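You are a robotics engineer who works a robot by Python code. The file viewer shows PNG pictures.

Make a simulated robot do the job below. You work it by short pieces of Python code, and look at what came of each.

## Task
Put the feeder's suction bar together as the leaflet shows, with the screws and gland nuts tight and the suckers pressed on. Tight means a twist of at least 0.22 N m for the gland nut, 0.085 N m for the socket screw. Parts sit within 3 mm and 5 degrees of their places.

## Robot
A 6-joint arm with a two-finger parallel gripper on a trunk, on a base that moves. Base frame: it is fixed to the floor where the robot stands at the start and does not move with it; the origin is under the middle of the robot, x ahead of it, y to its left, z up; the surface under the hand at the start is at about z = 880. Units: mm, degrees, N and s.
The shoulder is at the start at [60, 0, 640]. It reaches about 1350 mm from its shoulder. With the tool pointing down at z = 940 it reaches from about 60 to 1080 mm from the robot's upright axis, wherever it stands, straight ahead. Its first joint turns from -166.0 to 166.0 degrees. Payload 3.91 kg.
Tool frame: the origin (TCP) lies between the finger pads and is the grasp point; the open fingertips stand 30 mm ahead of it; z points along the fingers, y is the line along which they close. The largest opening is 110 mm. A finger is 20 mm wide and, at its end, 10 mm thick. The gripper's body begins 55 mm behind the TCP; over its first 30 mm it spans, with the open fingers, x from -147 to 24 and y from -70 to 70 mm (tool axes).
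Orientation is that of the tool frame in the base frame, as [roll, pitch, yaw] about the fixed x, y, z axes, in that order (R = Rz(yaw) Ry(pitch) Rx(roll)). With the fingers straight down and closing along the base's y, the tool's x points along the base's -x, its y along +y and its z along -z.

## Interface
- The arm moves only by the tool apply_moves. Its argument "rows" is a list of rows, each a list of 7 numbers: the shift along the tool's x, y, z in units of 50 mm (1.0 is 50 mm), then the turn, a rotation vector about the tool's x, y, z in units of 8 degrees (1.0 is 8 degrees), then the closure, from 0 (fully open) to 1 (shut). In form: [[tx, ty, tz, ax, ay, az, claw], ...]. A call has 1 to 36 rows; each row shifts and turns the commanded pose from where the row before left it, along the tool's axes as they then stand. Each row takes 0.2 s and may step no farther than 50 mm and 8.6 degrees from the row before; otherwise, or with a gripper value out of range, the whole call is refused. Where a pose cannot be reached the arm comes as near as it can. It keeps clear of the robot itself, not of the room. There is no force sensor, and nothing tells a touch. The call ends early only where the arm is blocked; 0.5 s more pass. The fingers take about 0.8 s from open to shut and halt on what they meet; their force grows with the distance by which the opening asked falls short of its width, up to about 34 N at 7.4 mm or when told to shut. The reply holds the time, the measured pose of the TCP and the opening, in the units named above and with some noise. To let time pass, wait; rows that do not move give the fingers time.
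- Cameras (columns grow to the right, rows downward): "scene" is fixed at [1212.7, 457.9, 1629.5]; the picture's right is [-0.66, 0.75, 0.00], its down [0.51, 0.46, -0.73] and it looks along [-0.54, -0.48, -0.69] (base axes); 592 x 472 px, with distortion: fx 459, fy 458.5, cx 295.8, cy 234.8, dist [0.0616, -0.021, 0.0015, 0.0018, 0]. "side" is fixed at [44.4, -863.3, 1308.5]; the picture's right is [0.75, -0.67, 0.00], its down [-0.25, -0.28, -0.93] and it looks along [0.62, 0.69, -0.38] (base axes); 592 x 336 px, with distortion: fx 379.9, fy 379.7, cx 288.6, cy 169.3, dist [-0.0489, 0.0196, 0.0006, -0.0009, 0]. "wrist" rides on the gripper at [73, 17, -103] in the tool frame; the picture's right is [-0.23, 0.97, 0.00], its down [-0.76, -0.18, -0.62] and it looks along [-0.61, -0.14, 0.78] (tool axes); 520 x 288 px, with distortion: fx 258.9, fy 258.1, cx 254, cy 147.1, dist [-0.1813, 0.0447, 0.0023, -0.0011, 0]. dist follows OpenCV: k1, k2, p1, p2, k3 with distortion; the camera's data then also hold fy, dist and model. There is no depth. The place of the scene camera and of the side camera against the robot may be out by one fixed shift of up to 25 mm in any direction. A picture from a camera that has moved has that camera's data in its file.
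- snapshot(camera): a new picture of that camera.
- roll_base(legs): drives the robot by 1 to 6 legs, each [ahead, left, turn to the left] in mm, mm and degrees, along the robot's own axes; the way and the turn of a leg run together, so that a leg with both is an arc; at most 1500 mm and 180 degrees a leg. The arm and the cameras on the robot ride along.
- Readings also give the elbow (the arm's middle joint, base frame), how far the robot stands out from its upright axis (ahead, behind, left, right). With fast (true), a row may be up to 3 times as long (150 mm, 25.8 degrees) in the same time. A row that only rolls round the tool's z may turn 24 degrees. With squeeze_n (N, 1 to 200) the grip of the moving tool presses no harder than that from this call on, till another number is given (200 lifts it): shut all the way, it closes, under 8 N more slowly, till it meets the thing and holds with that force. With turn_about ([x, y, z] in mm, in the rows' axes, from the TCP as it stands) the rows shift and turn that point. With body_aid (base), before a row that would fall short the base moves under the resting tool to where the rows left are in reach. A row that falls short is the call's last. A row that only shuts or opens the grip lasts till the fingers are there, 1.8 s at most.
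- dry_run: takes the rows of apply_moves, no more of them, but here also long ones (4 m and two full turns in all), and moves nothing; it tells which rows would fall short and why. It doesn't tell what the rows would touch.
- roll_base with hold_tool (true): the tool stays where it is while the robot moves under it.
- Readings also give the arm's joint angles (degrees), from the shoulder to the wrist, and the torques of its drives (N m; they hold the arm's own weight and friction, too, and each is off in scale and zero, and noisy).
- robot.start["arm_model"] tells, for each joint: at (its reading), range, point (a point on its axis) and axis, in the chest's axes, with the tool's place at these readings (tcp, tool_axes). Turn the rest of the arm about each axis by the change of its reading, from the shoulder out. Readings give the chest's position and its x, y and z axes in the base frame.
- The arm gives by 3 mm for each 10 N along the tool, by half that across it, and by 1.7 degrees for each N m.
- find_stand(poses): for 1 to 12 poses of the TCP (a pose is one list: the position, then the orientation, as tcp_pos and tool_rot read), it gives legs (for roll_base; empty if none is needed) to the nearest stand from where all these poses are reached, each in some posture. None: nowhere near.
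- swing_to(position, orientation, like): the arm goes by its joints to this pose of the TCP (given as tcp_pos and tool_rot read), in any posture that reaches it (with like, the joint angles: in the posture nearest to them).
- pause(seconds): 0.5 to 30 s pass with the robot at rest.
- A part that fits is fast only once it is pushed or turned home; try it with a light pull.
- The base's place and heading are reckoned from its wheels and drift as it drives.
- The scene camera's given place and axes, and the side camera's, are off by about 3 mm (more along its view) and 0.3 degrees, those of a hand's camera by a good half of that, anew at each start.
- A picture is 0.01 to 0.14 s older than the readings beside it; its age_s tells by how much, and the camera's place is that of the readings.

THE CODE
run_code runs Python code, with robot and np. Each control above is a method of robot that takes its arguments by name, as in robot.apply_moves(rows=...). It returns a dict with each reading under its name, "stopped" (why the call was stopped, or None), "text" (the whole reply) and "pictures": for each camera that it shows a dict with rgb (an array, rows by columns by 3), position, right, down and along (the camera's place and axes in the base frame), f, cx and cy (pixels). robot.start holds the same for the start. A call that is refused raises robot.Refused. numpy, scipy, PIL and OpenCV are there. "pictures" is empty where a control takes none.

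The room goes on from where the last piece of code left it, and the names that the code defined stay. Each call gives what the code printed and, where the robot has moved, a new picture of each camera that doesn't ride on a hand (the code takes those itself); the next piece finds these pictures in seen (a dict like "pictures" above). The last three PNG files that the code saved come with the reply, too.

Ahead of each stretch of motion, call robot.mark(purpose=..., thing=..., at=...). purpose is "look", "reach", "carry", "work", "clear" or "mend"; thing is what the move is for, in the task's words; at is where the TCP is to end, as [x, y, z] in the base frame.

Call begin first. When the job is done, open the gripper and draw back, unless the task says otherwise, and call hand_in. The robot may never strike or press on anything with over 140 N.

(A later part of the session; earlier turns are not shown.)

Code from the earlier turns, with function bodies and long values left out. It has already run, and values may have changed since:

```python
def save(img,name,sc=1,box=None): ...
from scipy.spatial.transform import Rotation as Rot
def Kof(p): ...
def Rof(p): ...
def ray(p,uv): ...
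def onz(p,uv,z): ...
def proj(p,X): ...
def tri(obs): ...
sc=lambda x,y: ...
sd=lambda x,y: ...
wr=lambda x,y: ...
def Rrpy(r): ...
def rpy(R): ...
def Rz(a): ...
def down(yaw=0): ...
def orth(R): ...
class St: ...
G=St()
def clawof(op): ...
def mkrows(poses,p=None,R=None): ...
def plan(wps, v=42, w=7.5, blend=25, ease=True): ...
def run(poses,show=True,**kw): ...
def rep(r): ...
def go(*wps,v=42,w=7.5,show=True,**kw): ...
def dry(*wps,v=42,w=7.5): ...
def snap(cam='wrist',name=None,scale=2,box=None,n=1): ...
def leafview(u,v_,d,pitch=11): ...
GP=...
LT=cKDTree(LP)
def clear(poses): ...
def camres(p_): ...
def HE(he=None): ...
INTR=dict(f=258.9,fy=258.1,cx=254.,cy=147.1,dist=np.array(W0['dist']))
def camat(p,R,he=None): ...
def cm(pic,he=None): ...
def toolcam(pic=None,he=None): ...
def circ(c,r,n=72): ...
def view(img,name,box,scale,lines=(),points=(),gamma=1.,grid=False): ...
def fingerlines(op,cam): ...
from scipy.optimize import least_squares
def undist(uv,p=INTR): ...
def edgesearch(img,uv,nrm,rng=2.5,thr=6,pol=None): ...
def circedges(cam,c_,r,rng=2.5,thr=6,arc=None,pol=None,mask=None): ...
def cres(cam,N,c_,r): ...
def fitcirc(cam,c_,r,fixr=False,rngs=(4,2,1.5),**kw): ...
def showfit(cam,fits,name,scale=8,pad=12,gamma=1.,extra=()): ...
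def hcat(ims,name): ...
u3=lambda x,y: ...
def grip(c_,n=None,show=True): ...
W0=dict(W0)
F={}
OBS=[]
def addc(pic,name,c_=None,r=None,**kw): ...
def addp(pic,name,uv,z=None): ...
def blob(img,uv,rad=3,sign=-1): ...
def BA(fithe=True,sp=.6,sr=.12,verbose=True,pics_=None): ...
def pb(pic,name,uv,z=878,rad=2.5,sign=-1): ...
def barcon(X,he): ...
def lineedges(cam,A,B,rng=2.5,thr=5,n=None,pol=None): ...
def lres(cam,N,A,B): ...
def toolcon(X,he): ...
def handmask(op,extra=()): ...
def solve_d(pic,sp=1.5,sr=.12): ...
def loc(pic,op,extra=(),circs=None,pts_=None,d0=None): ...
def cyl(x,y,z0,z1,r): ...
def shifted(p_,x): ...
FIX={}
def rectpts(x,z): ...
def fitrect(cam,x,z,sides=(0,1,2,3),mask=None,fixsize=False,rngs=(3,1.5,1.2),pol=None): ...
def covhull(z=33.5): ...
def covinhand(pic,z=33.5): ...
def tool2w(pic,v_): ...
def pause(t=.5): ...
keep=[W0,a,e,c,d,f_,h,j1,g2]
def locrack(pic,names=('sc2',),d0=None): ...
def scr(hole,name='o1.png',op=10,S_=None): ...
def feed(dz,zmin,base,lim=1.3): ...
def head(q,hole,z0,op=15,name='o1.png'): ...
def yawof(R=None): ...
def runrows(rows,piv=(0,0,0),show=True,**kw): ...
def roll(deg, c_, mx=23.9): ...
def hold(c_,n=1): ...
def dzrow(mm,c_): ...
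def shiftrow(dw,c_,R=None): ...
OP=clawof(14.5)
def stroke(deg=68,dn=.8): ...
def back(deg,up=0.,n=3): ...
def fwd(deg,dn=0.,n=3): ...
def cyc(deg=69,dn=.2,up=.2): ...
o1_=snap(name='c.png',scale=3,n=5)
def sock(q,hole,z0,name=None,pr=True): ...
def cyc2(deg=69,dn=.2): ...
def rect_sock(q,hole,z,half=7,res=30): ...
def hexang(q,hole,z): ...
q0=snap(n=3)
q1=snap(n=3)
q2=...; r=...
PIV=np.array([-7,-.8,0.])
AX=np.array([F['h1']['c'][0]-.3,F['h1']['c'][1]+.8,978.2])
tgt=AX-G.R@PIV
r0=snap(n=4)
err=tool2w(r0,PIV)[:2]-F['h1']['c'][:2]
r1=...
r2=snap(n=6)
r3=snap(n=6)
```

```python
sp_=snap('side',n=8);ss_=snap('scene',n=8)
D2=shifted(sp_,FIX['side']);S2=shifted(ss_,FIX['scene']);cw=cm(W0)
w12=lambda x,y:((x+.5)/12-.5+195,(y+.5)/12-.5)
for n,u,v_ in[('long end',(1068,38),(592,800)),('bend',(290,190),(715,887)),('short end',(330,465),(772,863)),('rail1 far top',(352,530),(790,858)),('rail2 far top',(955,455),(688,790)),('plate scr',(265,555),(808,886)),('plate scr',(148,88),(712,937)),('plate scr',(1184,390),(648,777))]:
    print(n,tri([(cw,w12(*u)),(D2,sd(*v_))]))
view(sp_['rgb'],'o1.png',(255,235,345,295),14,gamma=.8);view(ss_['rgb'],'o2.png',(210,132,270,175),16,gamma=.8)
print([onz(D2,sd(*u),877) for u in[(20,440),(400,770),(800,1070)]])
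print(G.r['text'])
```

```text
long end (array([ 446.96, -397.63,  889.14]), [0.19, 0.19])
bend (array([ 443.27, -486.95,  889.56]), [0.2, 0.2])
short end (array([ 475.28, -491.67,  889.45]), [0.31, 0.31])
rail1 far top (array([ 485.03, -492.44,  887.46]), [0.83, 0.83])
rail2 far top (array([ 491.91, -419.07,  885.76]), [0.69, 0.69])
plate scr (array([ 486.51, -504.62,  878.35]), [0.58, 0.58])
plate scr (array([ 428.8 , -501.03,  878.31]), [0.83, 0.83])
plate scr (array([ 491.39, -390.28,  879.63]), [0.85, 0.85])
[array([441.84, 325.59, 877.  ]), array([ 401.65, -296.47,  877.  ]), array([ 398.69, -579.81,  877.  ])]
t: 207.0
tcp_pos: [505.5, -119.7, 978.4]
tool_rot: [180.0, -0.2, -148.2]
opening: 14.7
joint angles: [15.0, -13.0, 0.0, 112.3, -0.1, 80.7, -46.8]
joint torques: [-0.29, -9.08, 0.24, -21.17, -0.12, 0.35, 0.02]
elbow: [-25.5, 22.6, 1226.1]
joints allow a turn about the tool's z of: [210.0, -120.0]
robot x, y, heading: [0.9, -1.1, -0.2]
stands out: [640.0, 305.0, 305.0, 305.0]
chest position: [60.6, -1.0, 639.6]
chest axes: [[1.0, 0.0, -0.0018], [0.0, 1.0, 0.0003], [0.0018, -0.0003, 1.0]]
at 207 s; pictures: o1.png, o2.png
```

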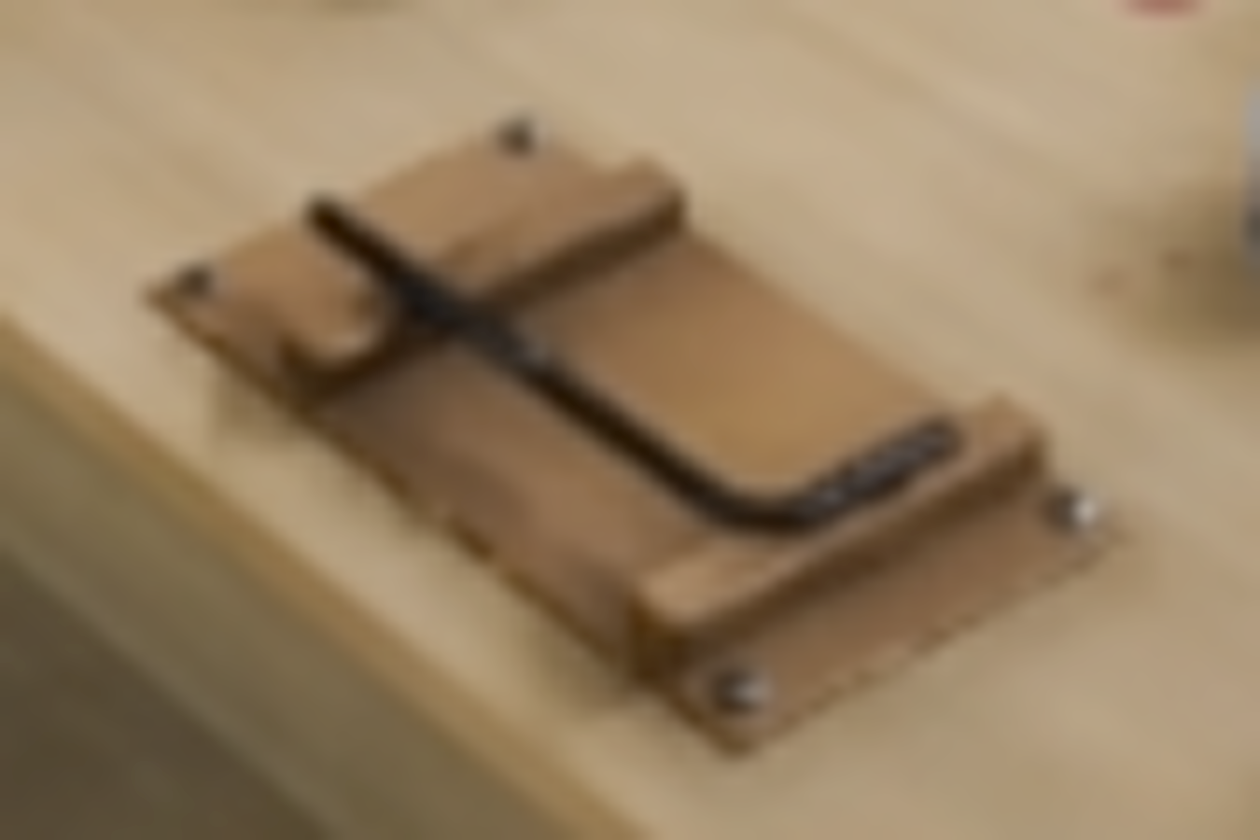

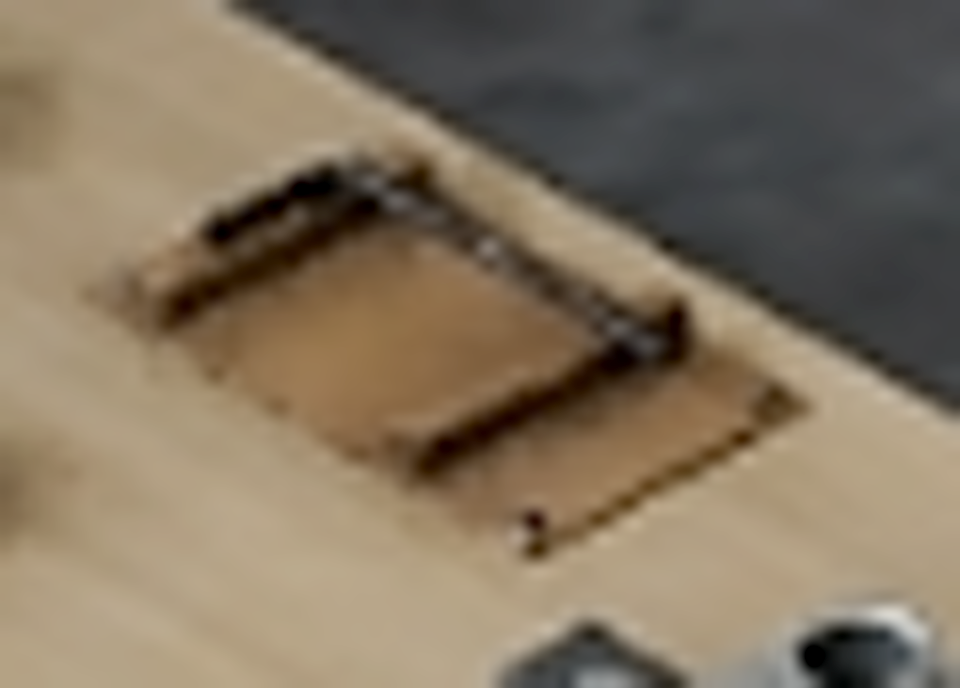

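```python
def Rax(ax,a): return Rot.from_rotvec(np.array(ax,float)/np.linalg.norm(ax)*a,degrees=True).as_matrix()
KB=np.array([442.6,-489.8,889.4]);KE=np.array([447,-397.6,889.4]);ku=(KE-KB)/np.linalg.norm(KE-KB);kyaw=np.degrees(np.arctan2(ku[1],ku[0]))
RK=Rax(ku,-28)@down(kyaw);print(kyaw,RK.T)
KG=KB+ku*42;pk=KG-RK@np.array([0,-.8,27.5]);pre=pk-RK[:,2]*45
def Ruse(psi,tilt=60):
    z=np.array([np.cos(np.radians(psi))*np.sin(np.radians(tilt)),np.sin(np.radians(psi))*np.sin(np.radians(tilt)),-np.cos(np.radians(tilt))]);x=np.array([-np.sin(np.radians(psi)),np.cos(np.radians(psi)),0]);return np.array([x,np.cross(z,x),z]).T
TIP=np.array([42,-.8-33*.866,27.5+16.5])
def drylong(poses):
    r=robot.dry_run(rows=mkrows(poses));print(r['text'],{k:v for k,v in r.items() if k not in('text','pictures')})
up=(G.p+[0,0,40],G.R,0)
drylong([up,(pre,RK,0),(pk,RK,0)])
for psi in(90,80,70,40,10,-10):
    R_=Ruse(psi);drylong([up,(pre,RK,0),(pre+[0,0,100],RK,0),(np.array([567,-121,980.])-R_@TIP,R_,0),(np.array([567,-121,947.])-R_@TIP,R_,0),(np.array([513,-118,947.])-R_@TIP,R_,0)])
```

```text
87.26778405099634 [[-0.05 -1.    0.  ]
 [-0.88  0.04 -0.47]
 [ 0.47 -0.02 -0.88]]
every row is in reach {'stopped': None, 'every row is in reach': ''}
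every row is in reach {'stopped': None, 'every row is in reach': ''}
every row is in reach {'stopped': None, 'every row is in reach': ''}
every row is in reach {'stopped': None, 'every row is in reach': ''}
every row is in reach {'stopped': None, 'every row is in reach': ''}
every row is in reach {'stopped': None, 'every row is in reach': ''}
would fall short: row 4, 5, 6 (row 4: joint 6 at its end (1 is at the shoulder); short by 254.0 mm and 143.0 degrees; another posture of the arm reaches the last pose; with body_aid the robot looks for a place from which the rows are in reach) {'stopped': None, 'would fall short': 'row 4, 5, 6 (row 4: joint 6 at its end (1 is at the shoulder); short by 254.0 mm and 143.0 degrees; another posture of the arm reaches the last pose; with body_aid the robot looks for a place from which the rows are in reach)'}
at 207 s; pictures: scene, side
```

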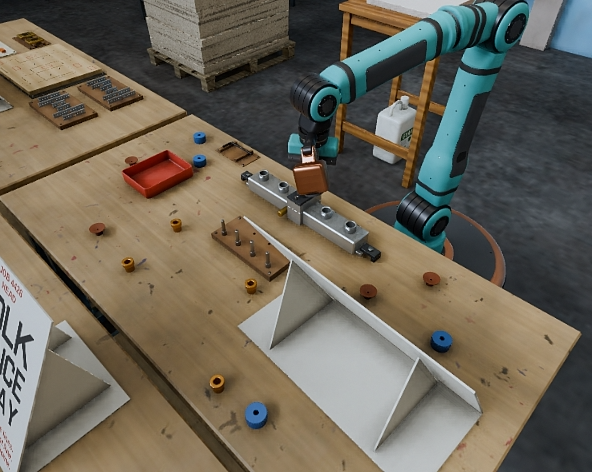

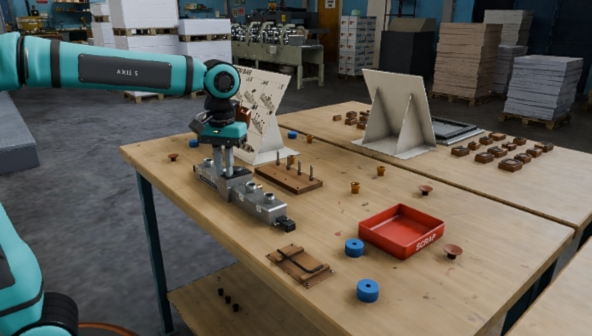

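```python
robot.mark(purpose='reach',thing='hex key',at=pk.tolist())
go(((507,-120.5,996),None,clawof(20)),((535,-135,1003),down(38),clawof(40)),v=25)
s1=snap(name='o2.png',scale=3,n=8);loc(s1,40,pts_=[],d0=[0,0,0,0,0,0])
go(((470,-330,1020),Rax(ku,-12)@down(70),clawof(22)),(pre-RK[:,2]*35,RK),(pre,RK,clawof(16)))
s2=snap(name='c.png',scale=3,n=8)
for hh in('h1','h2'): sock(s1,hh,950.6);hexang(s1,hh,950.6)
hcat([rect_sock(s1,hh,950.6) for hh in('h1','h2')],'o1.png')
```

```text
t 208.3 tcp [532.9, -135.4, 1002.9] err [-2.1 -0.4 -0.1] rot err [0.26, -0.18, -0.2] open 40.1 q [16.0, -10.2, 0.0, 107.2, 0.2, 82.8, -53.9] tq [-0.81, -12.51, 0.87, -20.8, -0.26, 0.27, -0.05]
loc 70 d [-0.14 -1.53  0.96  0.01  0.04 -0.12] tcp [ 534.86 -136.53 1003.96] cost 45.8 ['b1', 'b2', 'b3']
t 211.3 tcp [410.4, -445.3, 951.7] err [ 0.5   0.89 -1.34] rot err [0.12, 0.39, 0.13] open 16.3 q [60.1, -7.6, 0.0, 112.8, 26.5, 61.6, -157.4] tq [-0.52, -15.04, 1.06, -20.64, 0.2, 0.39, 0.14]
pic 70 socket z 950.56 side [ 0.51 -0.49] r 3.17 rms 0.28
70 h1 corner angle ['39 (0.07)', '37 (0.08)', '34 (0.07)']
pic 70 socket z 950.31 side [ 0.22 -0.47] r 2.88 rms 0.49
70 h2 corner angle ['53 (0.02)', '49 (0.03)', '47 (0.02)']
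at 211 s; pictures: scene, side, o2.png, c.png, o1.png
```

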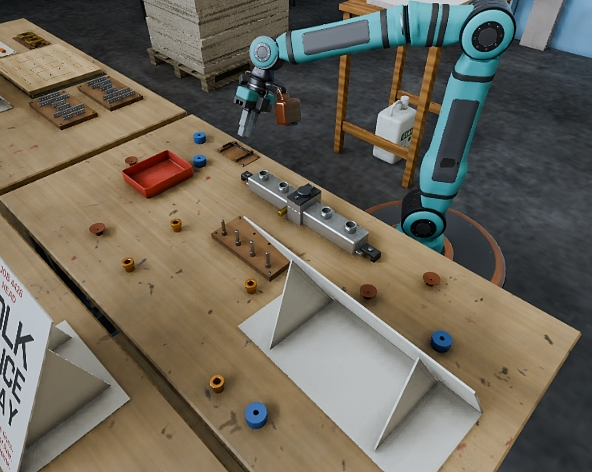

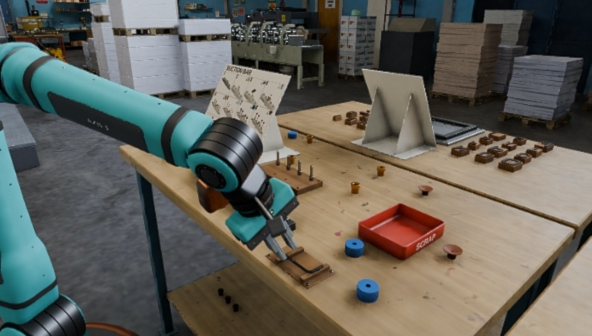

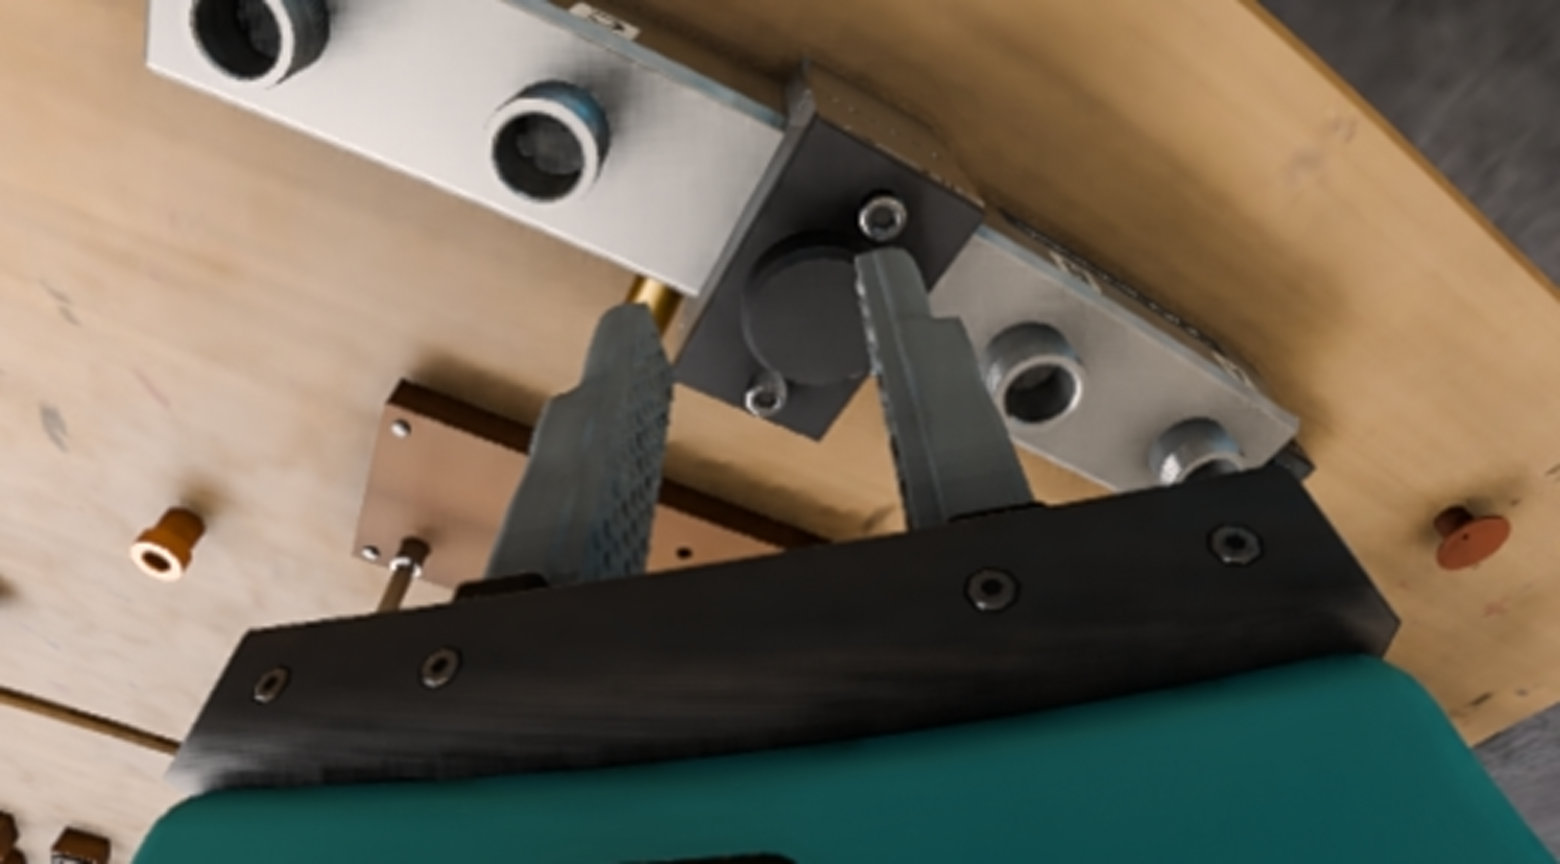

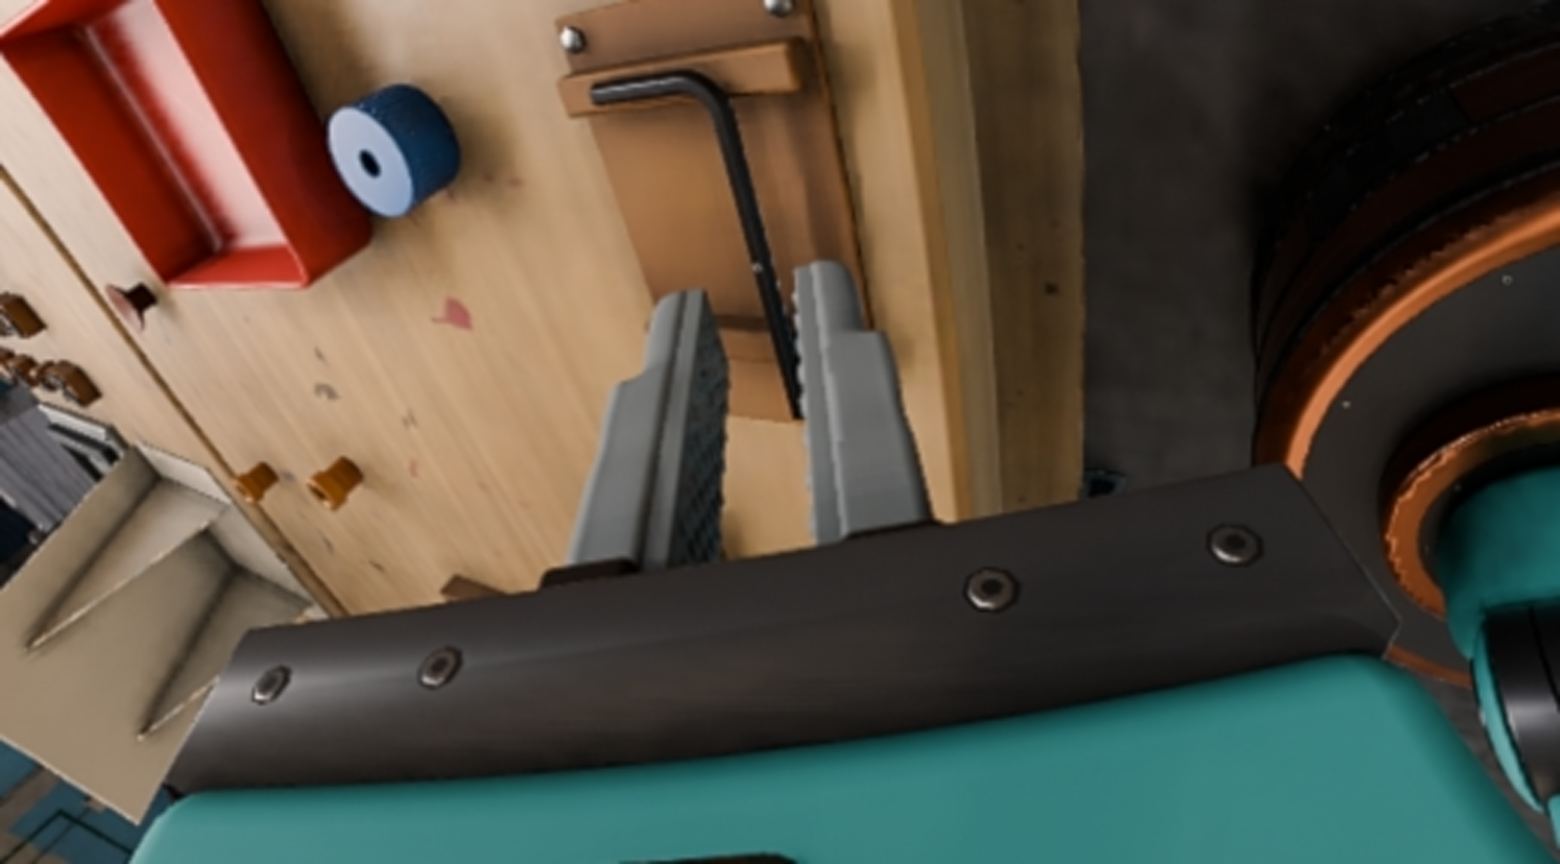

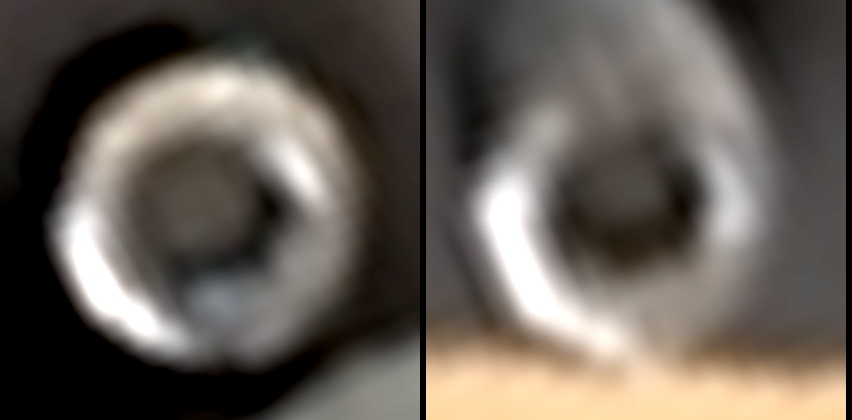

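```python
view(s2['rgb'],'o1.png',(185,10,285,145),10,gamma=.6)
for n,u,v_ in[('k1',(572,40),(265,555)),('k2',(779,4),(148,88)),('kd',(757,267),(648,118))]:
    u=blob(s2['rgb'],u3(*u),2,1) if n=='kd' else u3(*u);v_=blob(W0['rgb'],w12(*v_),1.5,1) if n=='kd' else w12(*v_)
    print(n,tri([(cm(s2),u),(cm(W0),v_)]))
def centerline(cam,A,B,hw=6,n=16):
    uv=proj(cam,np.linspace(A,B,n));tg=np.gradient(uv,axis=0);tg/=np.linalg.norm(tg,axis=1)[:,None];nr=np.c_[tg[:,1],-tg[:,0]]
    e1,o1=edgesearch(cam['rgb'],uv+nr*hw,nr,3,4,(1,0,-.6));e2,o2=edgesearch(cam['rgb'],uv-nr*hw,-nr,3,4,(1,0,-.6));ok=o1&o2
    return (e1+e2)[ok]/2,np.linalg.norm(e1-e2,axis=1)[ok],np.vstack([e1[ok],e2[ok]])
def planeof(cam,uv):
    D=undist(uv)@Rof(cam).T;n_=np.linalg.svd(D)[2][-1];return n_,n_@cam['position']
pl_=[]
for q,hw in((s2,3.8),(W0,2)):
    m_,wd,E=centerline(cm(q),KB+ku*14,KB+ku*58,hw);pl_.append(planeof(cm(q),m_));print(wd.mean(),np.array([onz(cm(q),u,889.4) for u in m_[[0,-1]]]))
for y in(-480,-448,-420):
    print(y,np.linalg.solve(np.array([pl_[0][0],pl_[1][0],[0,1,0]]),[pl_[0][1],pl_[1][1],y]))
m_,wd,E=centerline(cm(s2),[455,-490.4,889.4],[473,-491.3,889.4],3.8,8);print(wd,np.array([onz(cm(s2),u,889.4) for u in m_[[0,-1]]]))
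```

```text
k1 (array([ 484.95, -502.58,  884.03]), [1.3, 1.3])
k2 (array([ 428.01, -499.21,  883.26]), [1.6, 1.6])
kd (array([ 443.69, -444.18,  897.46]), [1.16, 1.16])
6.756250000000005 [[ 444.53 -475.7   889.4 ]
 [ 446.71 -431.55  889.4 ]]
3.6937500000000054 [[ 442.13 -475.73  889.4 ]
 [ 445.5  -431.87  889.4 ]]
-480 [ 442.14 -480.    892.6 ]
-448 [ 443.8  -448.    892.21]
-420 [ 445.26 -420.    891.87]
Traceback (most recent call last):
  File "code69", line 16, in <module>
    m_,wd,E=centerline(cm(s2),[455,-490.4,889.4],[473,-491.3,889.4],3.8,8);print(wd,np.array([onz(cm(s2),u,889.4) for u in m_[[0,-1]]]))
                                                                                                                           ~~^^^^^^^^
IndexError: index 0 is out of bounds for axis 0 with size 0
at 211 s; pictures: o1.png
```

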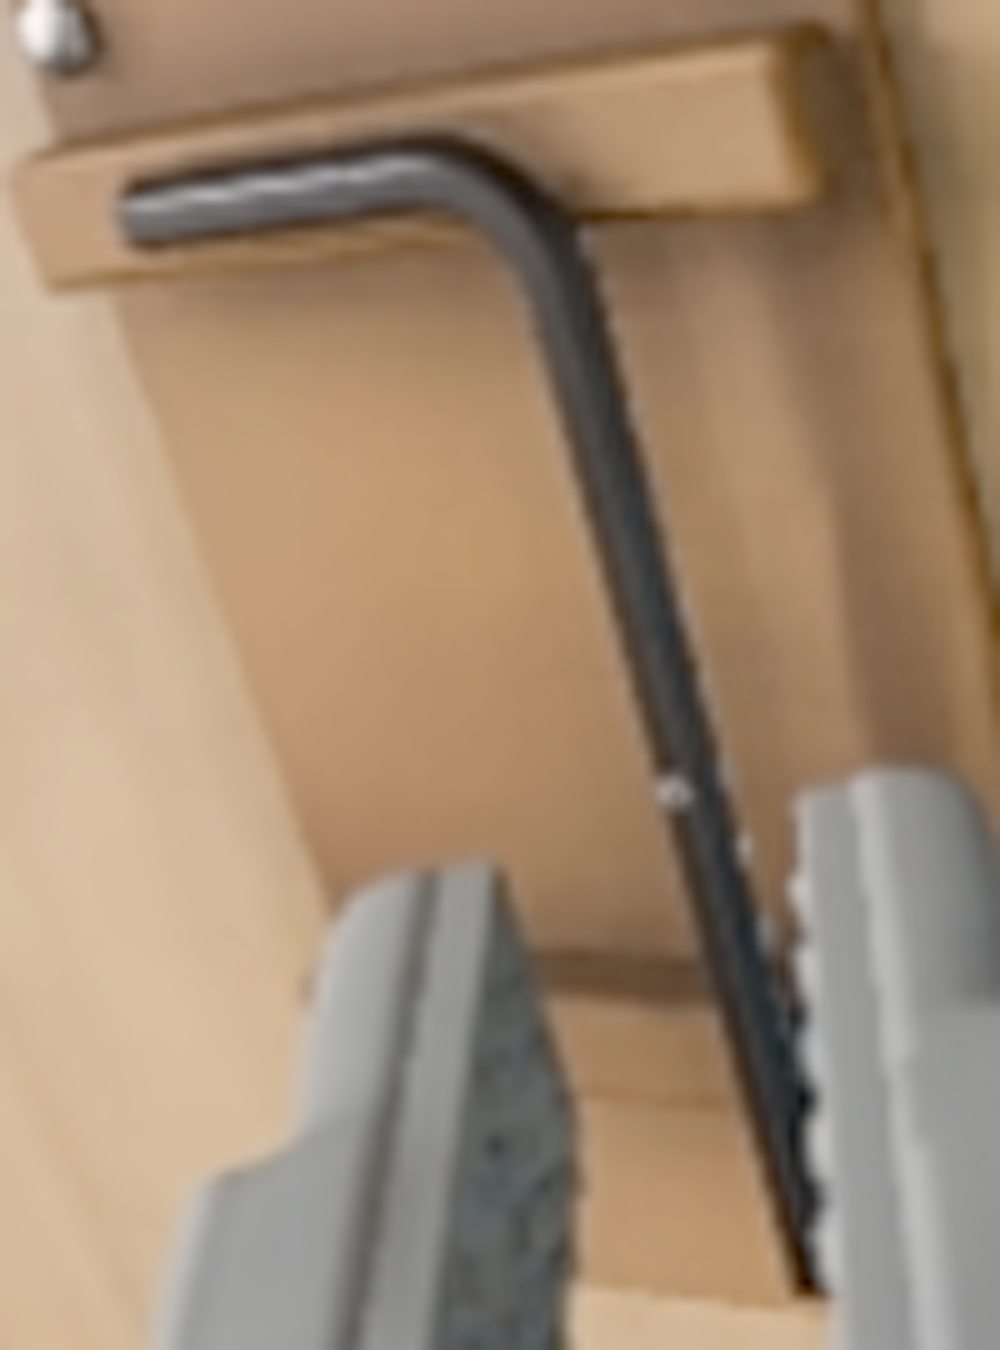

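```python
pb(s2,'t8',u3(455,315),rad=5);pb(s2,'t9',u3(325,391),rad=3);pb(s2,'t12',u3(321,354),rad=2.5);OBS.pop()
pb(W0,'n2h',wr(480,192),898,2.5);pb(s2,'n2h',u3(370,161),rad=4)
pb(W0,'kd',w12(648,118),892,1.5,1);pb(s2,'kd',u3(757,267),rad=2,sign=1)
pb(W0,'k1',w12(265,560),880,1.5,1);pb(s2,'k1',u3(570,39),rad=2,sign=1)
pb(W0,'t13',wr(496,139),877,2);pb(s2,'t13',u3(516,182),rad=2.5)
Fs={k:dict(v_,c=v_['c'].copy()) for k,v_ in F.items()};he_s=G.he.copy()
BA(sp=1.,sr=.2,pics_=keep+[s2],verbose=False)
print(s2['d'],W0['d'],G.he);[print(n,F[n]['c'],F[n]['sd']) for n in('t8','t9','t13','n2h','kd','k1','h1','b1')]
print([(o[1],np.round(proj(cm(o[0]),F[o[1]]['c'])-proj(INTR|dict(position=np.zeros(3),right=[1,0,0],down=[0,1,0],along=[0,0,1]),o[2][0]),2)) for o in OBS if o[0] is s2])
pl_=[]
for q,hw in((s2,3.8),(W0,2)):
    m_,wd,E=centerline(cm(q),KB+ku*14+[0,0,2],KB+ku*58+[0,0,2],hw);pl_.append(planeof(cm(q),m_))
KL=[np.linalg.solve(np.array([pl_[0][0],pl_[1][0],[0,1,0]]),[pl_[0][1],pl_[1][1],y]) for y in(-480,-448,-420)];print(KL)
def w2tool(pic,X):
    d_=pic['d'];return (Rot.from_rotvec(d_[3:],degrees=True).as_matrix()@pic['cmd'][1]).T@(np.array(X)-pic['cmd'][0]-d_[:3])
print([w2tool(s2,X) for X in KL])
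print('short',[onz(cm(s2),((x+.5)/10-.5+185,(y+.5)/10-.5+10),KL[1][2]) for x,y in((120,216),(400,172))])
```

```text
[ 0.65 -1.25 -1.18 -0.1   0.23  0.03] [ 0.04  0.76 -0.9  -0.12 -0.07 -0.16] [ 0.32  0.21 -0.09 -0.05 -0.04  0.07]
t8 [ 594.79 -420.78  877.3 ] [0.72 0.66 0.72]
t9 [ 746.93 -374.46  877.3 ] [0.96 0.71 0.72]
t13 [ 531.86 -467.58  877.29] [0.74 0.67 0.72]
n2h [ 566.34 -488.21  898.19] [0.96 0.7  0.91]
kd [ 444.47 -443.91  894.24] [0.7  0.69 0.97]
k1 [ 487.34 -503.82  880.9 ] [0.87 0.71 1.02]
h1 [ 512.63 -118.02  939.91] [0.44 0.43 0.75]
b1 [ 533.05 -263.6   934.83] [0.49 0.47 0.68]
[('t8', array([ 0.15, -0.08])), ('t9', array([0.04, 0.01])), ('n2h', array([-0.03, -0.03])), ('kd', array([-0.09, -0.05])), ('k1', array([0.03, 0.02])), ('t13', array([-0.06,  0.02]))]
[array([ 441.59, -480.  ,  892.69]), array([ 443.54, -448.  ,  891.97]), array([ 445.26, -420.  ,  891.34])]
[array([30.94, -1.18, 67.57]), array([-1.12, -1.27, 68.35]), array([-29.17,  -1.35,  69.04])]
short [array([ 476.33, -490.63,  891.97]), array([ 451.59, -489.57,  891.97])]
at 211 s; pictures: none, as the robot has not moved
```

```python
KEY0=dict(KL=KL,s2d=s2['d'].copy())
for k in Fs: F[k]=Fs[k]
G.he=he_s.copy()
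tgt=G.p+G.R@np.array([-.5,-.4,41])
go((tgt-G.R[:,2]*12,None,clawof(12)),(tgt,),v=14)
s3=snap(name='c.png',scale=3,n=6)
tc=toolcam(s3)
m_,wd,E=centerline(tc,[30,-.8,27.3],[12,-.8,27.3],5,10);print(wd,np.array([onz(tc,u,27.3) for u in m_[[0,-1]]]))
view(s3['rgb'],'o1.png',(170,10,290,145),8,gamma=.6);
```

```text
t 212.9 tcp [429.4, -446.4, 916.4] err [-0.1   0.23 -0.63] rot err [0.4, 0.08, 0.03] open 12.1 q [58.4, -5.9, 0.0, 114.8, 27.5, 57.8, -157.8] tq [-0.41, -17.02, 0.36, -20.54, 0.36, 0.37, -0.01]
[9.7 9.3 9.4 9.2 9.3 9.  8.9 8.8 8.8 8.8] [[30.02 -0.41 27.3 ]
 [12.03 -0.35 27.3 ]]
at 213 s; pictures: scene, side, c.png, o1.png
```

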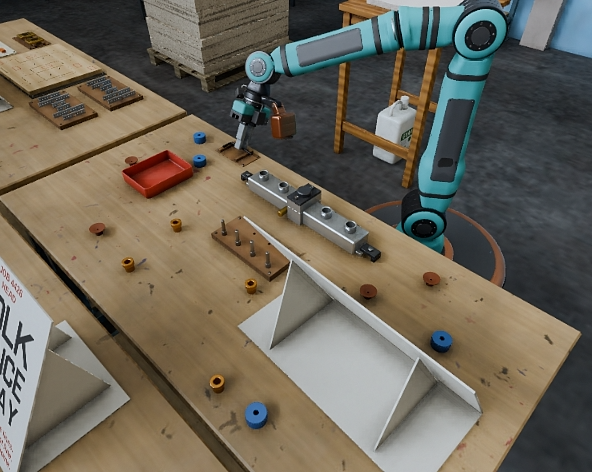

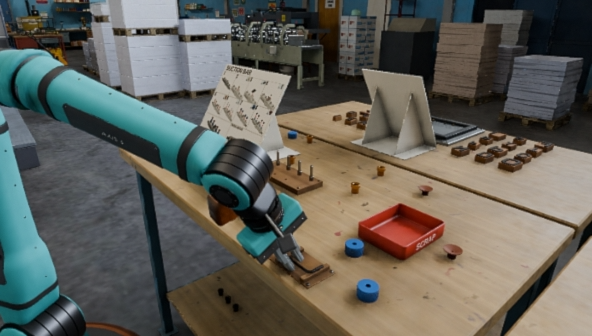

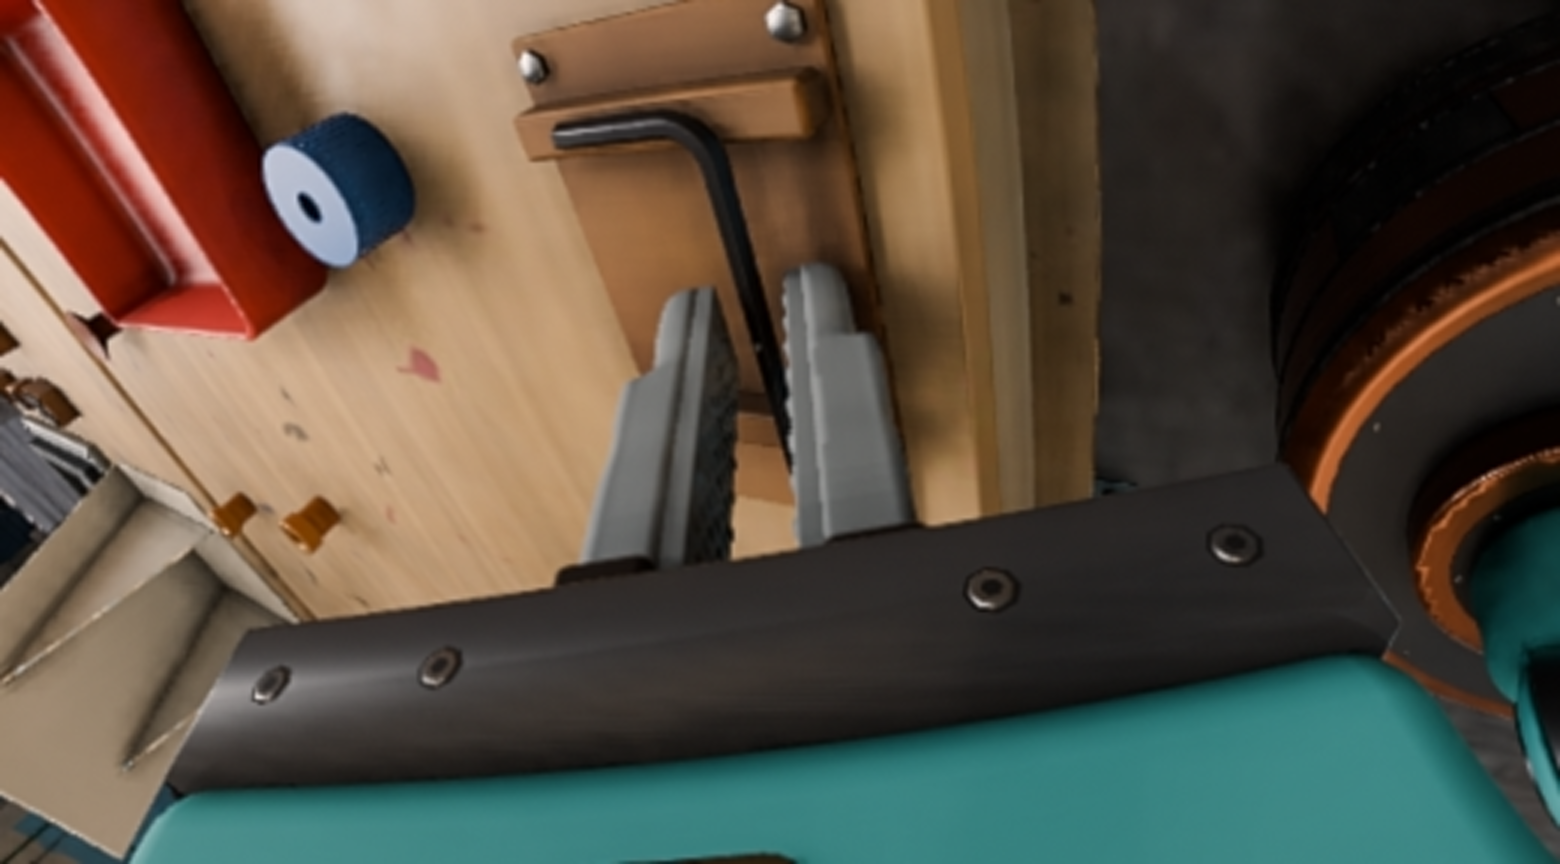

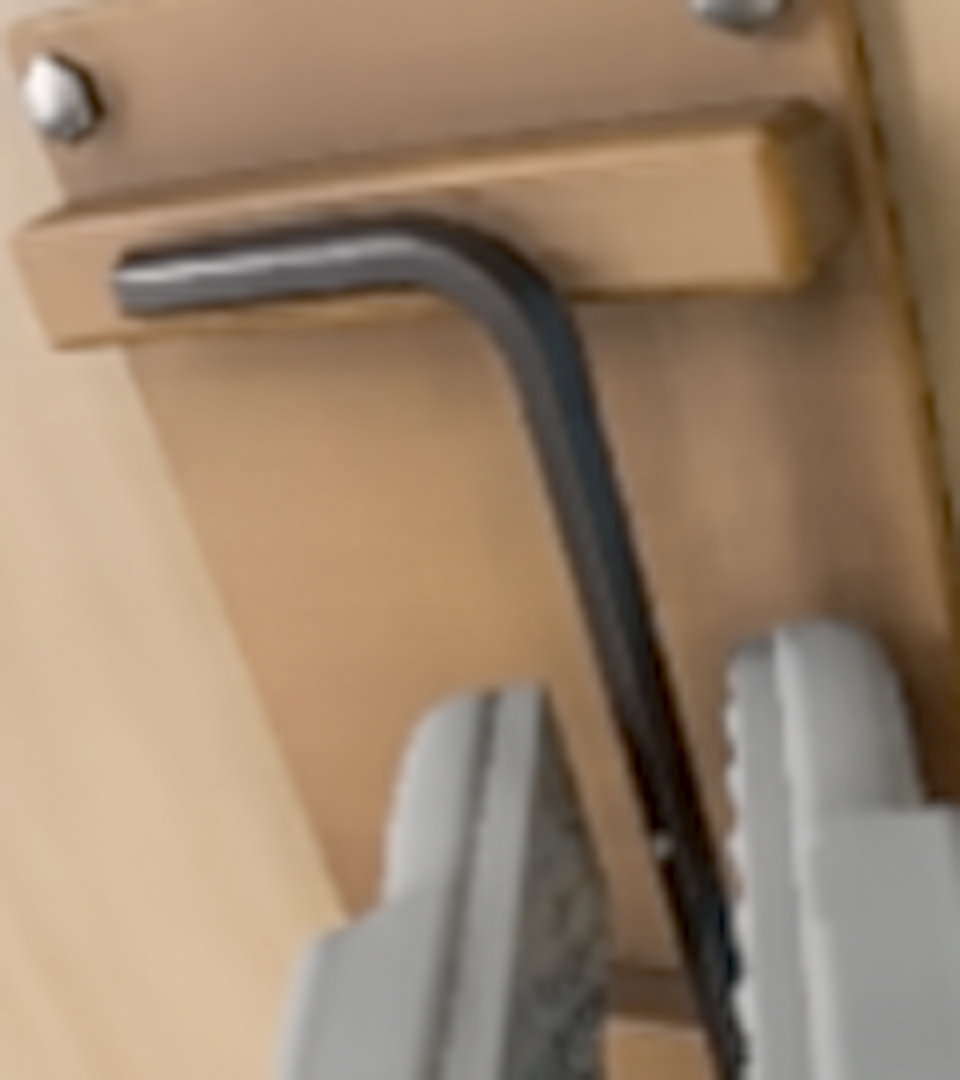

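```python
KPICK=(G.p.copy(),G.R.copy())
grip(1)
s4=snap(n=4)
robot.mark(purpose='carry',thing='hex key',at=[513,-160,990])
go((G.p+[0,0,35],),v=15)
s5=snap(n=6)
hcat([view(q['rgb'],None,(170,25,280,125),6,gamma=.6) for q in(s4,s5)],'o1.png')
```

```text
t 213.5 tcp [428.7, -445.0, 917.9] err [-0.8   1.63  0.87] rot err [0.09, -0.3, 0.03] open 4.1 q [58.4, -6.1, 0.0, 115.1, 27.8, 57.3, -158.1] tq [-0.04, -16.37, 0.77, -19.87, 0.23, 0.37, 0.03]
t 214.8 tcp [429.0, -445.8, 952.0] err [-0.5   0.83 -0.03] rot err [-0.01, -0.2, 0.13] open 4.1 q [58.4, -6.8, 0.0, 112.0, 26.7, 60.7, -156.0] tq [-0.91, -16.03, 1.21, -20.61, 0.38, 0.36, 0.1]
at 215 s; pictures: scene, side, o1.png
```

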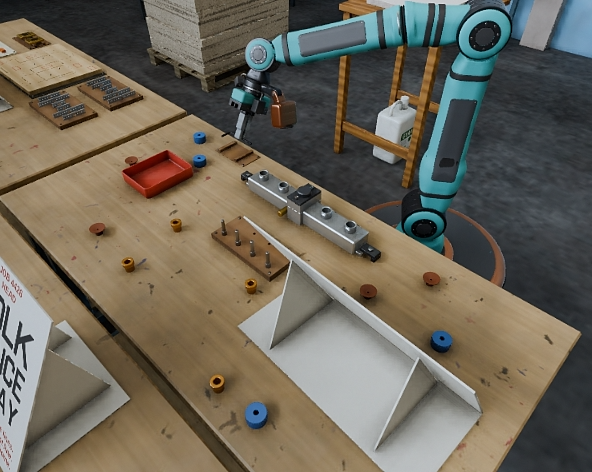

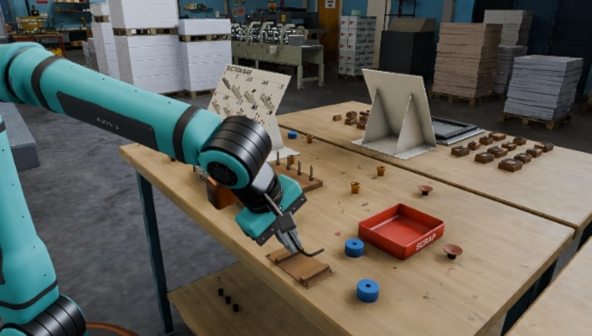

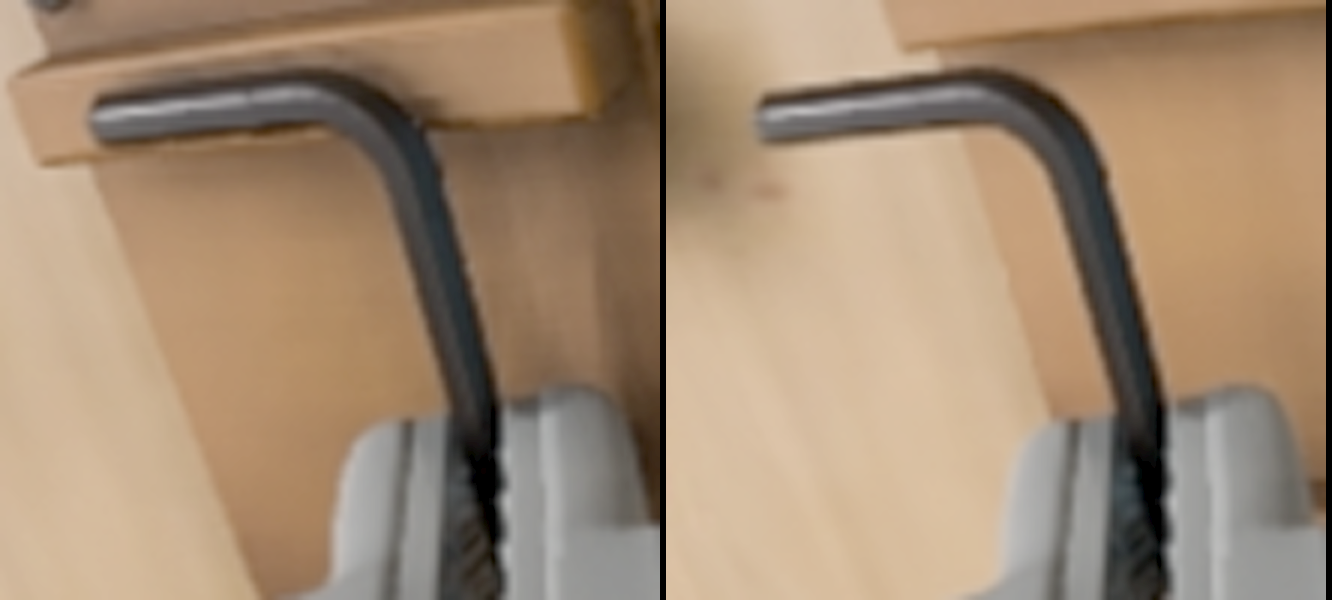

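```python
Fs={k:dict(v_,c=v_['c'].copy()) for k,v_ in F.items()};he_s=G.he.copy();W0d=W0['d'].copy()
pb(s3,'t8',u3(423,365),rad=5.5);pb(s3,'t9',u3(296,433),rad=3);pb(s3,'n2h',u3(310,206),rad=4.5);pb(s3,'k1',u3(530,65),rad=2.3,sign=1);pb(s3,'t13',u3(476,228),rad=3);pb(s3,'kd',u3(758,347),rad=1.6,sign=1)
BA(sp=.8,sr=.2,pics_=keep+[s2,s3],verbose=False,fithe=False);print(s2['d'],s3['d'],F['kd']['c'],F['t8']['c'])
pl_=[]
for q,hw in((s2,3.8),(s3,4.6),(W0,2)):
    m_,wd,E=centerline(cm(q),KB+ku*14+[0,0,2],KB+ku*(58 if q is not s3 else 32)+[0,0,2],hw);pl_.append(planeof(cm(q),m_))
KL=[np.linalg.lstsq(np.array([p_[0] for p_ in pl_]+[[0,1,0]]),[p_[1] for p_ in pl_]+[y],rcond=None)[0] for y in(-475,-460)];print(KL,[w2tool(s3,X) for X in KL],'kd',w2tool(s3,F['kd']['c']))
KZ=np.mean([X[2] for X in KL])
def silh(cam,A,B,hw,n=12):
    uv=proj(cam,np.linspace(A,B,n));tg=np.gradient(uv,axis=0);tg/=np.linalg.norm(tg,axis=1)[:,None];nr=np.c_[tg[:,1],-tg[:,0]]
    e1,o1=edgesearch(cam['rgb'],uv+nr*hw,nr,2.2,3,(1,0,-.9));e2,o2=edgesearch(cam['rgb'],uv-nr*hw,-nr,2.2,3,(1,0,-.9));ok=o1&o2
    return (e1+e2)[ok]/2,np.linalg.norm(e1-e2,axis=1)[ok],np.vstack([e1[ok],e2[ok]])
ims=[]
for q in(s3,s5):
    tc=toolcam(q);A=np.array([40.5,-13,33.5]);B=np.array([40.5,-29,42]);m_,wd,E=silh(tc,A,B,3.6);m2_,wd2,E2=silh(tc,[30,-.8,27.3],[14,-.8,27.3],4.6)
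    t_=m_[-1]-m_[0];t_/=np.linalg.norm(t_);V=np.linalg.svd(m_-m_.mean(0))[2][0];V*=np.sign(V@t_);u0=m_.mean(0)+V*((np.array([185,45])-m_.mean(0))@V)
    e_,ok=edgesearch(q['rgb'],u0[None],V[None],4,3,(1,0,-.9));q['tipuv']=e_[0];q['short']=m_;q['long']=m2_;print(wd.mean(),wd2.mean(),'tip uv',e_[0],'mid',m_.mean(0),V,'long',m2_[[0,-1]])
    ims.append(view(q['rgb'],None,(175,28,260,100),8,[],[E,E2,e_],gamma=.6))
hcat(ims,'o1.png')
c3=cm(s3);T3=onz(c3,s3['tipuv'],KZ);A3=np.array([onz(c3,u,KZ) for u in s3['short'][[0,-1]]]);L3=np.array([onz(c3,u,KZ) for u in s3['long'][[0,-1]]]);print(T3,A3,L3,'tool',w2tool(s3,T3),[w2tool(s3,X) for X in L3])
ku2=(L3[1]-L3[0])/np.linalg.norm(L3[1]-L3[0]);print('short len',np.linalg.norm(np.cross(T3-L3[0],ku2)),'yaw',np.degrees(np.arctan2(ku2[1],ku2[0])),np.degrees(np.arctan2(*(A3[1]-A3[0])[[1,0]])))
for k in Fs: F[k]=Fs[k]
G.he=he_s.copy()
```

```text
[ 0.79 -1.11 -0.77 -0.07  0.35 -0.04] [-0.38 -0.24  0.22 -0.09 -0.12 -0.01] [ 444.54 -443.91  895.14] [ 594.94 -420.75  877.41]
[array([ 442.24, -475.  ,  892.11]), array([ 443.13, -460.  ,  891.8 ])] [array([27.43, -0.87, 29.02]), array([12.41, -0.88, 29.35])] kd [-3.73 -3.03 26.69]
Traceback (most recent call last):
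  File "code73", line 16, in <module>
    t_=m_[-1]-m_[0];t_/=np.linalg.norm(t_);V=np.linalg.svd(m_-m_.mean(0))[2][0];V*=np.sign(V@t_);u0=m_.mean(0)+V*((np.array([185,45])-m_.mean(0))@V)
       ~~^^^^
IndexError: index -1 is out of bounds for axis 0 with size 0
at 215 s; pictures: none, as the robot has not moved
```

```python
def silh2(img,a_,b_,hw,n=14,pol=(1,1,.3),rng=1.8):
    uv=np.linspace(np.array(a_,float),np.array(b_,float),n);tg=np.gradient(uv,axis=0);tg/=np.linalg.norm(tg,axis=1)[:,None];nr=np.c_[tg[:,1],-tg[:,0]]
    e1,o1=edgesearch(img,uv+nr*hw,nr,rng,3,pol);e2,o2=edgesearch(img,uv-nr*hw,-nr,rng,3,pol);ok=o1&o2
    return (e1+e2)[ok]/2,np.linalg.norm(e1-e2,axis=1)[ok],np.vstack([e1[ok],e2[ok]])
ims=[]
for q in(s3,s5):
    m_,wd,E=silh2(q['rgb'],(188,44.5),(214,41),4.2);m2_,wd2,E2=silh2(q['rgb'],(239,60),(247,86),4.6)
    t_=m_[0]-m_[-1];V=np.linalg.svd(m_-m_.mean(0))[2][0];V*=np.sign(V@t_);u0=m_.mean(0)+V*((np.array([185,45])-m_.mean(0))@V)
    e_,ok=edgesearch(q['rgb'],u0[None],V[None],3,3,(1,.3,-.9));q['tipuv']=e_[0];q['short']=m_;q['long']=m2_;print(wd.mean(),wd2.mean(),'tip uv',e_[0],'mid',m_.mean(0),V,'long',m2_[[0,-1]])
    ims.append(view(q['rgb'],None,(175,28,260,100),8,[],[E,E2,e_],gamma=.6))
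hcat(ims,'o1.png')
c3=cm(s3);T3=onz(c3,s3['tipuv'],KZ);A3=np.array([onz(c3,u,KZ) for u in s3['short'][[0,-1]]]);L3=np.array([onz(c3,u,KZ) for u in s3['long'][[0,-1]]]);print(T3,A3,L3,'tool',w2tool(s3,T3),[w2tool(s3,X) for X in L3])
ku2=(L3[1]-L3[0])/np.linalg.norm(L3[1]-L3[0]);print('short len',np.linalg.norm(np.cross(T3-L3[0],ku2)),'yaw',np.degrees(np.arctan2(ku2[1],ku2[0])),np.degrees(np.arctan2(*(A3[1]-A3[0])[[1,0]])))
for k in Fs: F[k]=Fs[k]
G.he=he_s.copy()
```

```text
9.781818181818183 9.192857142857124 tip uv [183.43  45.35] mid [198.05  43.5 ] [-0.99  0.13] long [[239.38  59.88]
 [246.76  86.07]]
9.492857142857144 9.135714285714279 tip uv [184.47  44.77] mid [201.01  42.83] [-0.99  0.12] long [[239.91  59.72]
 [247.14  85.96]]
[ 477.02 -490.22  891.95] [[ 473.3  -490.01  891.95]
 [ 458.3  -489.28  891.95]] [[ 441.95 -477.42  891.95]
 [ 442.58 -461.87  891.95]] tool [ 40.97 -32.07  45.89] [array([29.86, -0.64, 29.08]), array([14.3 , -0.55, 29.  ])]
short len 35.55266422582671 yaw 87.6882572369095 177.18507304196694
at 215 s; pictures: o1.png
```

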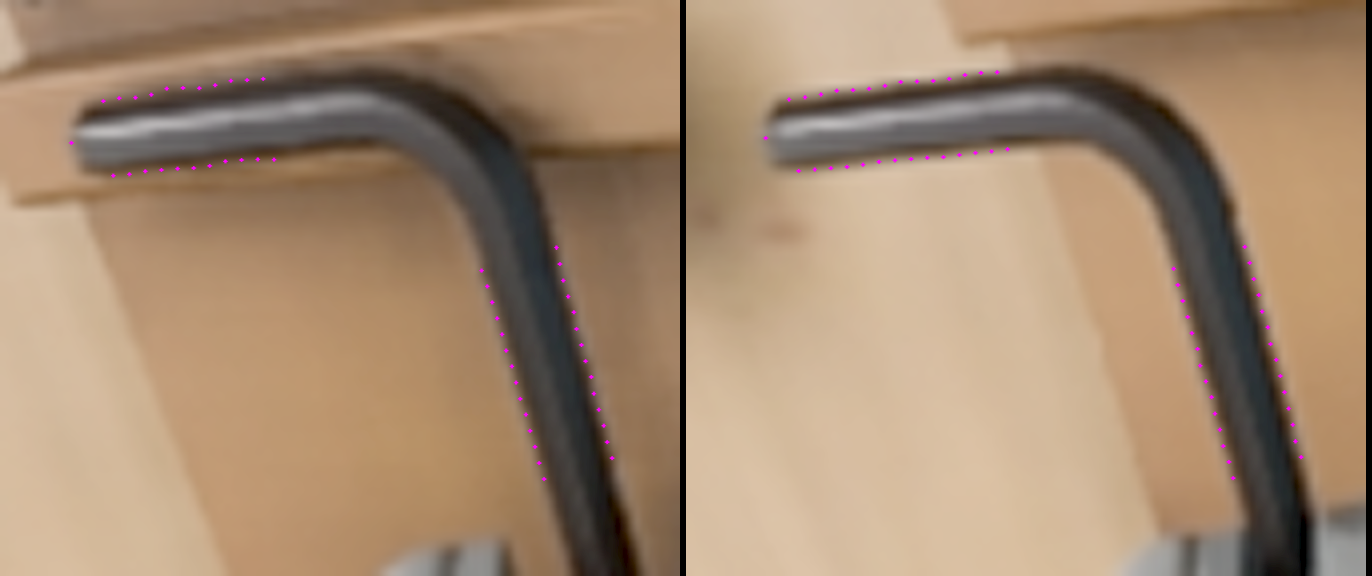

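```python
SD=np.array([0,-.866,.5]);SN=np.array([0,-.5,-.866])
tc=toolcam()
o=least_squares(lambda x:proj(tc,np.array([x[0],-.4,29.])+SD*x[1]+SN*2.4)-s5['tipuv'],[41,33.]);print(o.x)
TIP=np.array([o.x[0],-.4,29.])+SD*o.x[1];print(TIP)
def usepose(hole,psi,h,off=(0,0)):
    R_=Ruse(psi);X=np.array([F[hole]['c'][0]+off[0],F[hole]['c'][1]+off[1],950.4+h]);return X-R_@TIP,R_
GP2=np.vstack([GP,[(x,y,z) for x in(-10,10) for y in(-13,13) for z in(32,5)],[TIP],[(-50,0,29)]])
def lows(poses): return [(int((X:=q+GP2@Q.T)[:,2].min()),int(LT.query(X)[0].min())) for q,Q,c_ in poses]
pu,Ru=usepose('h1',67,7)
mid=Rot.from_matrix(G.R)*Rot.from_rotvec(.25*Rot.from_matrix(G.R.T@Ru).as_rotvec())
wps=[((455,-400,1030),mid.as_matrix()),(pu+[0,-15,45],Ru),(pu,Ru)]
pl=plan(wps);print(pu,len(pl),lows(pl));drylong(pl)
```

```text
[41.61 33.52]
[ 41.61 -29.43  45.76]
[ 541.42 -157.54 1005.77] 20 [(926, 420), (943, 416), (955, 414), (967, 414), (979, 414), (976, 404), (974, 392), (973, 379), (972, 365), (972, 353), (973, 342), (975, 332), (977, 323), (980, 311), (984, 297), (989, 282), (994, 268), (1000, 254), (972, 235), (955, 226)]
every row is in reach {'stopped': None, 'every row is in reach': ''}
at 215 s; pictures: scene, side
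```

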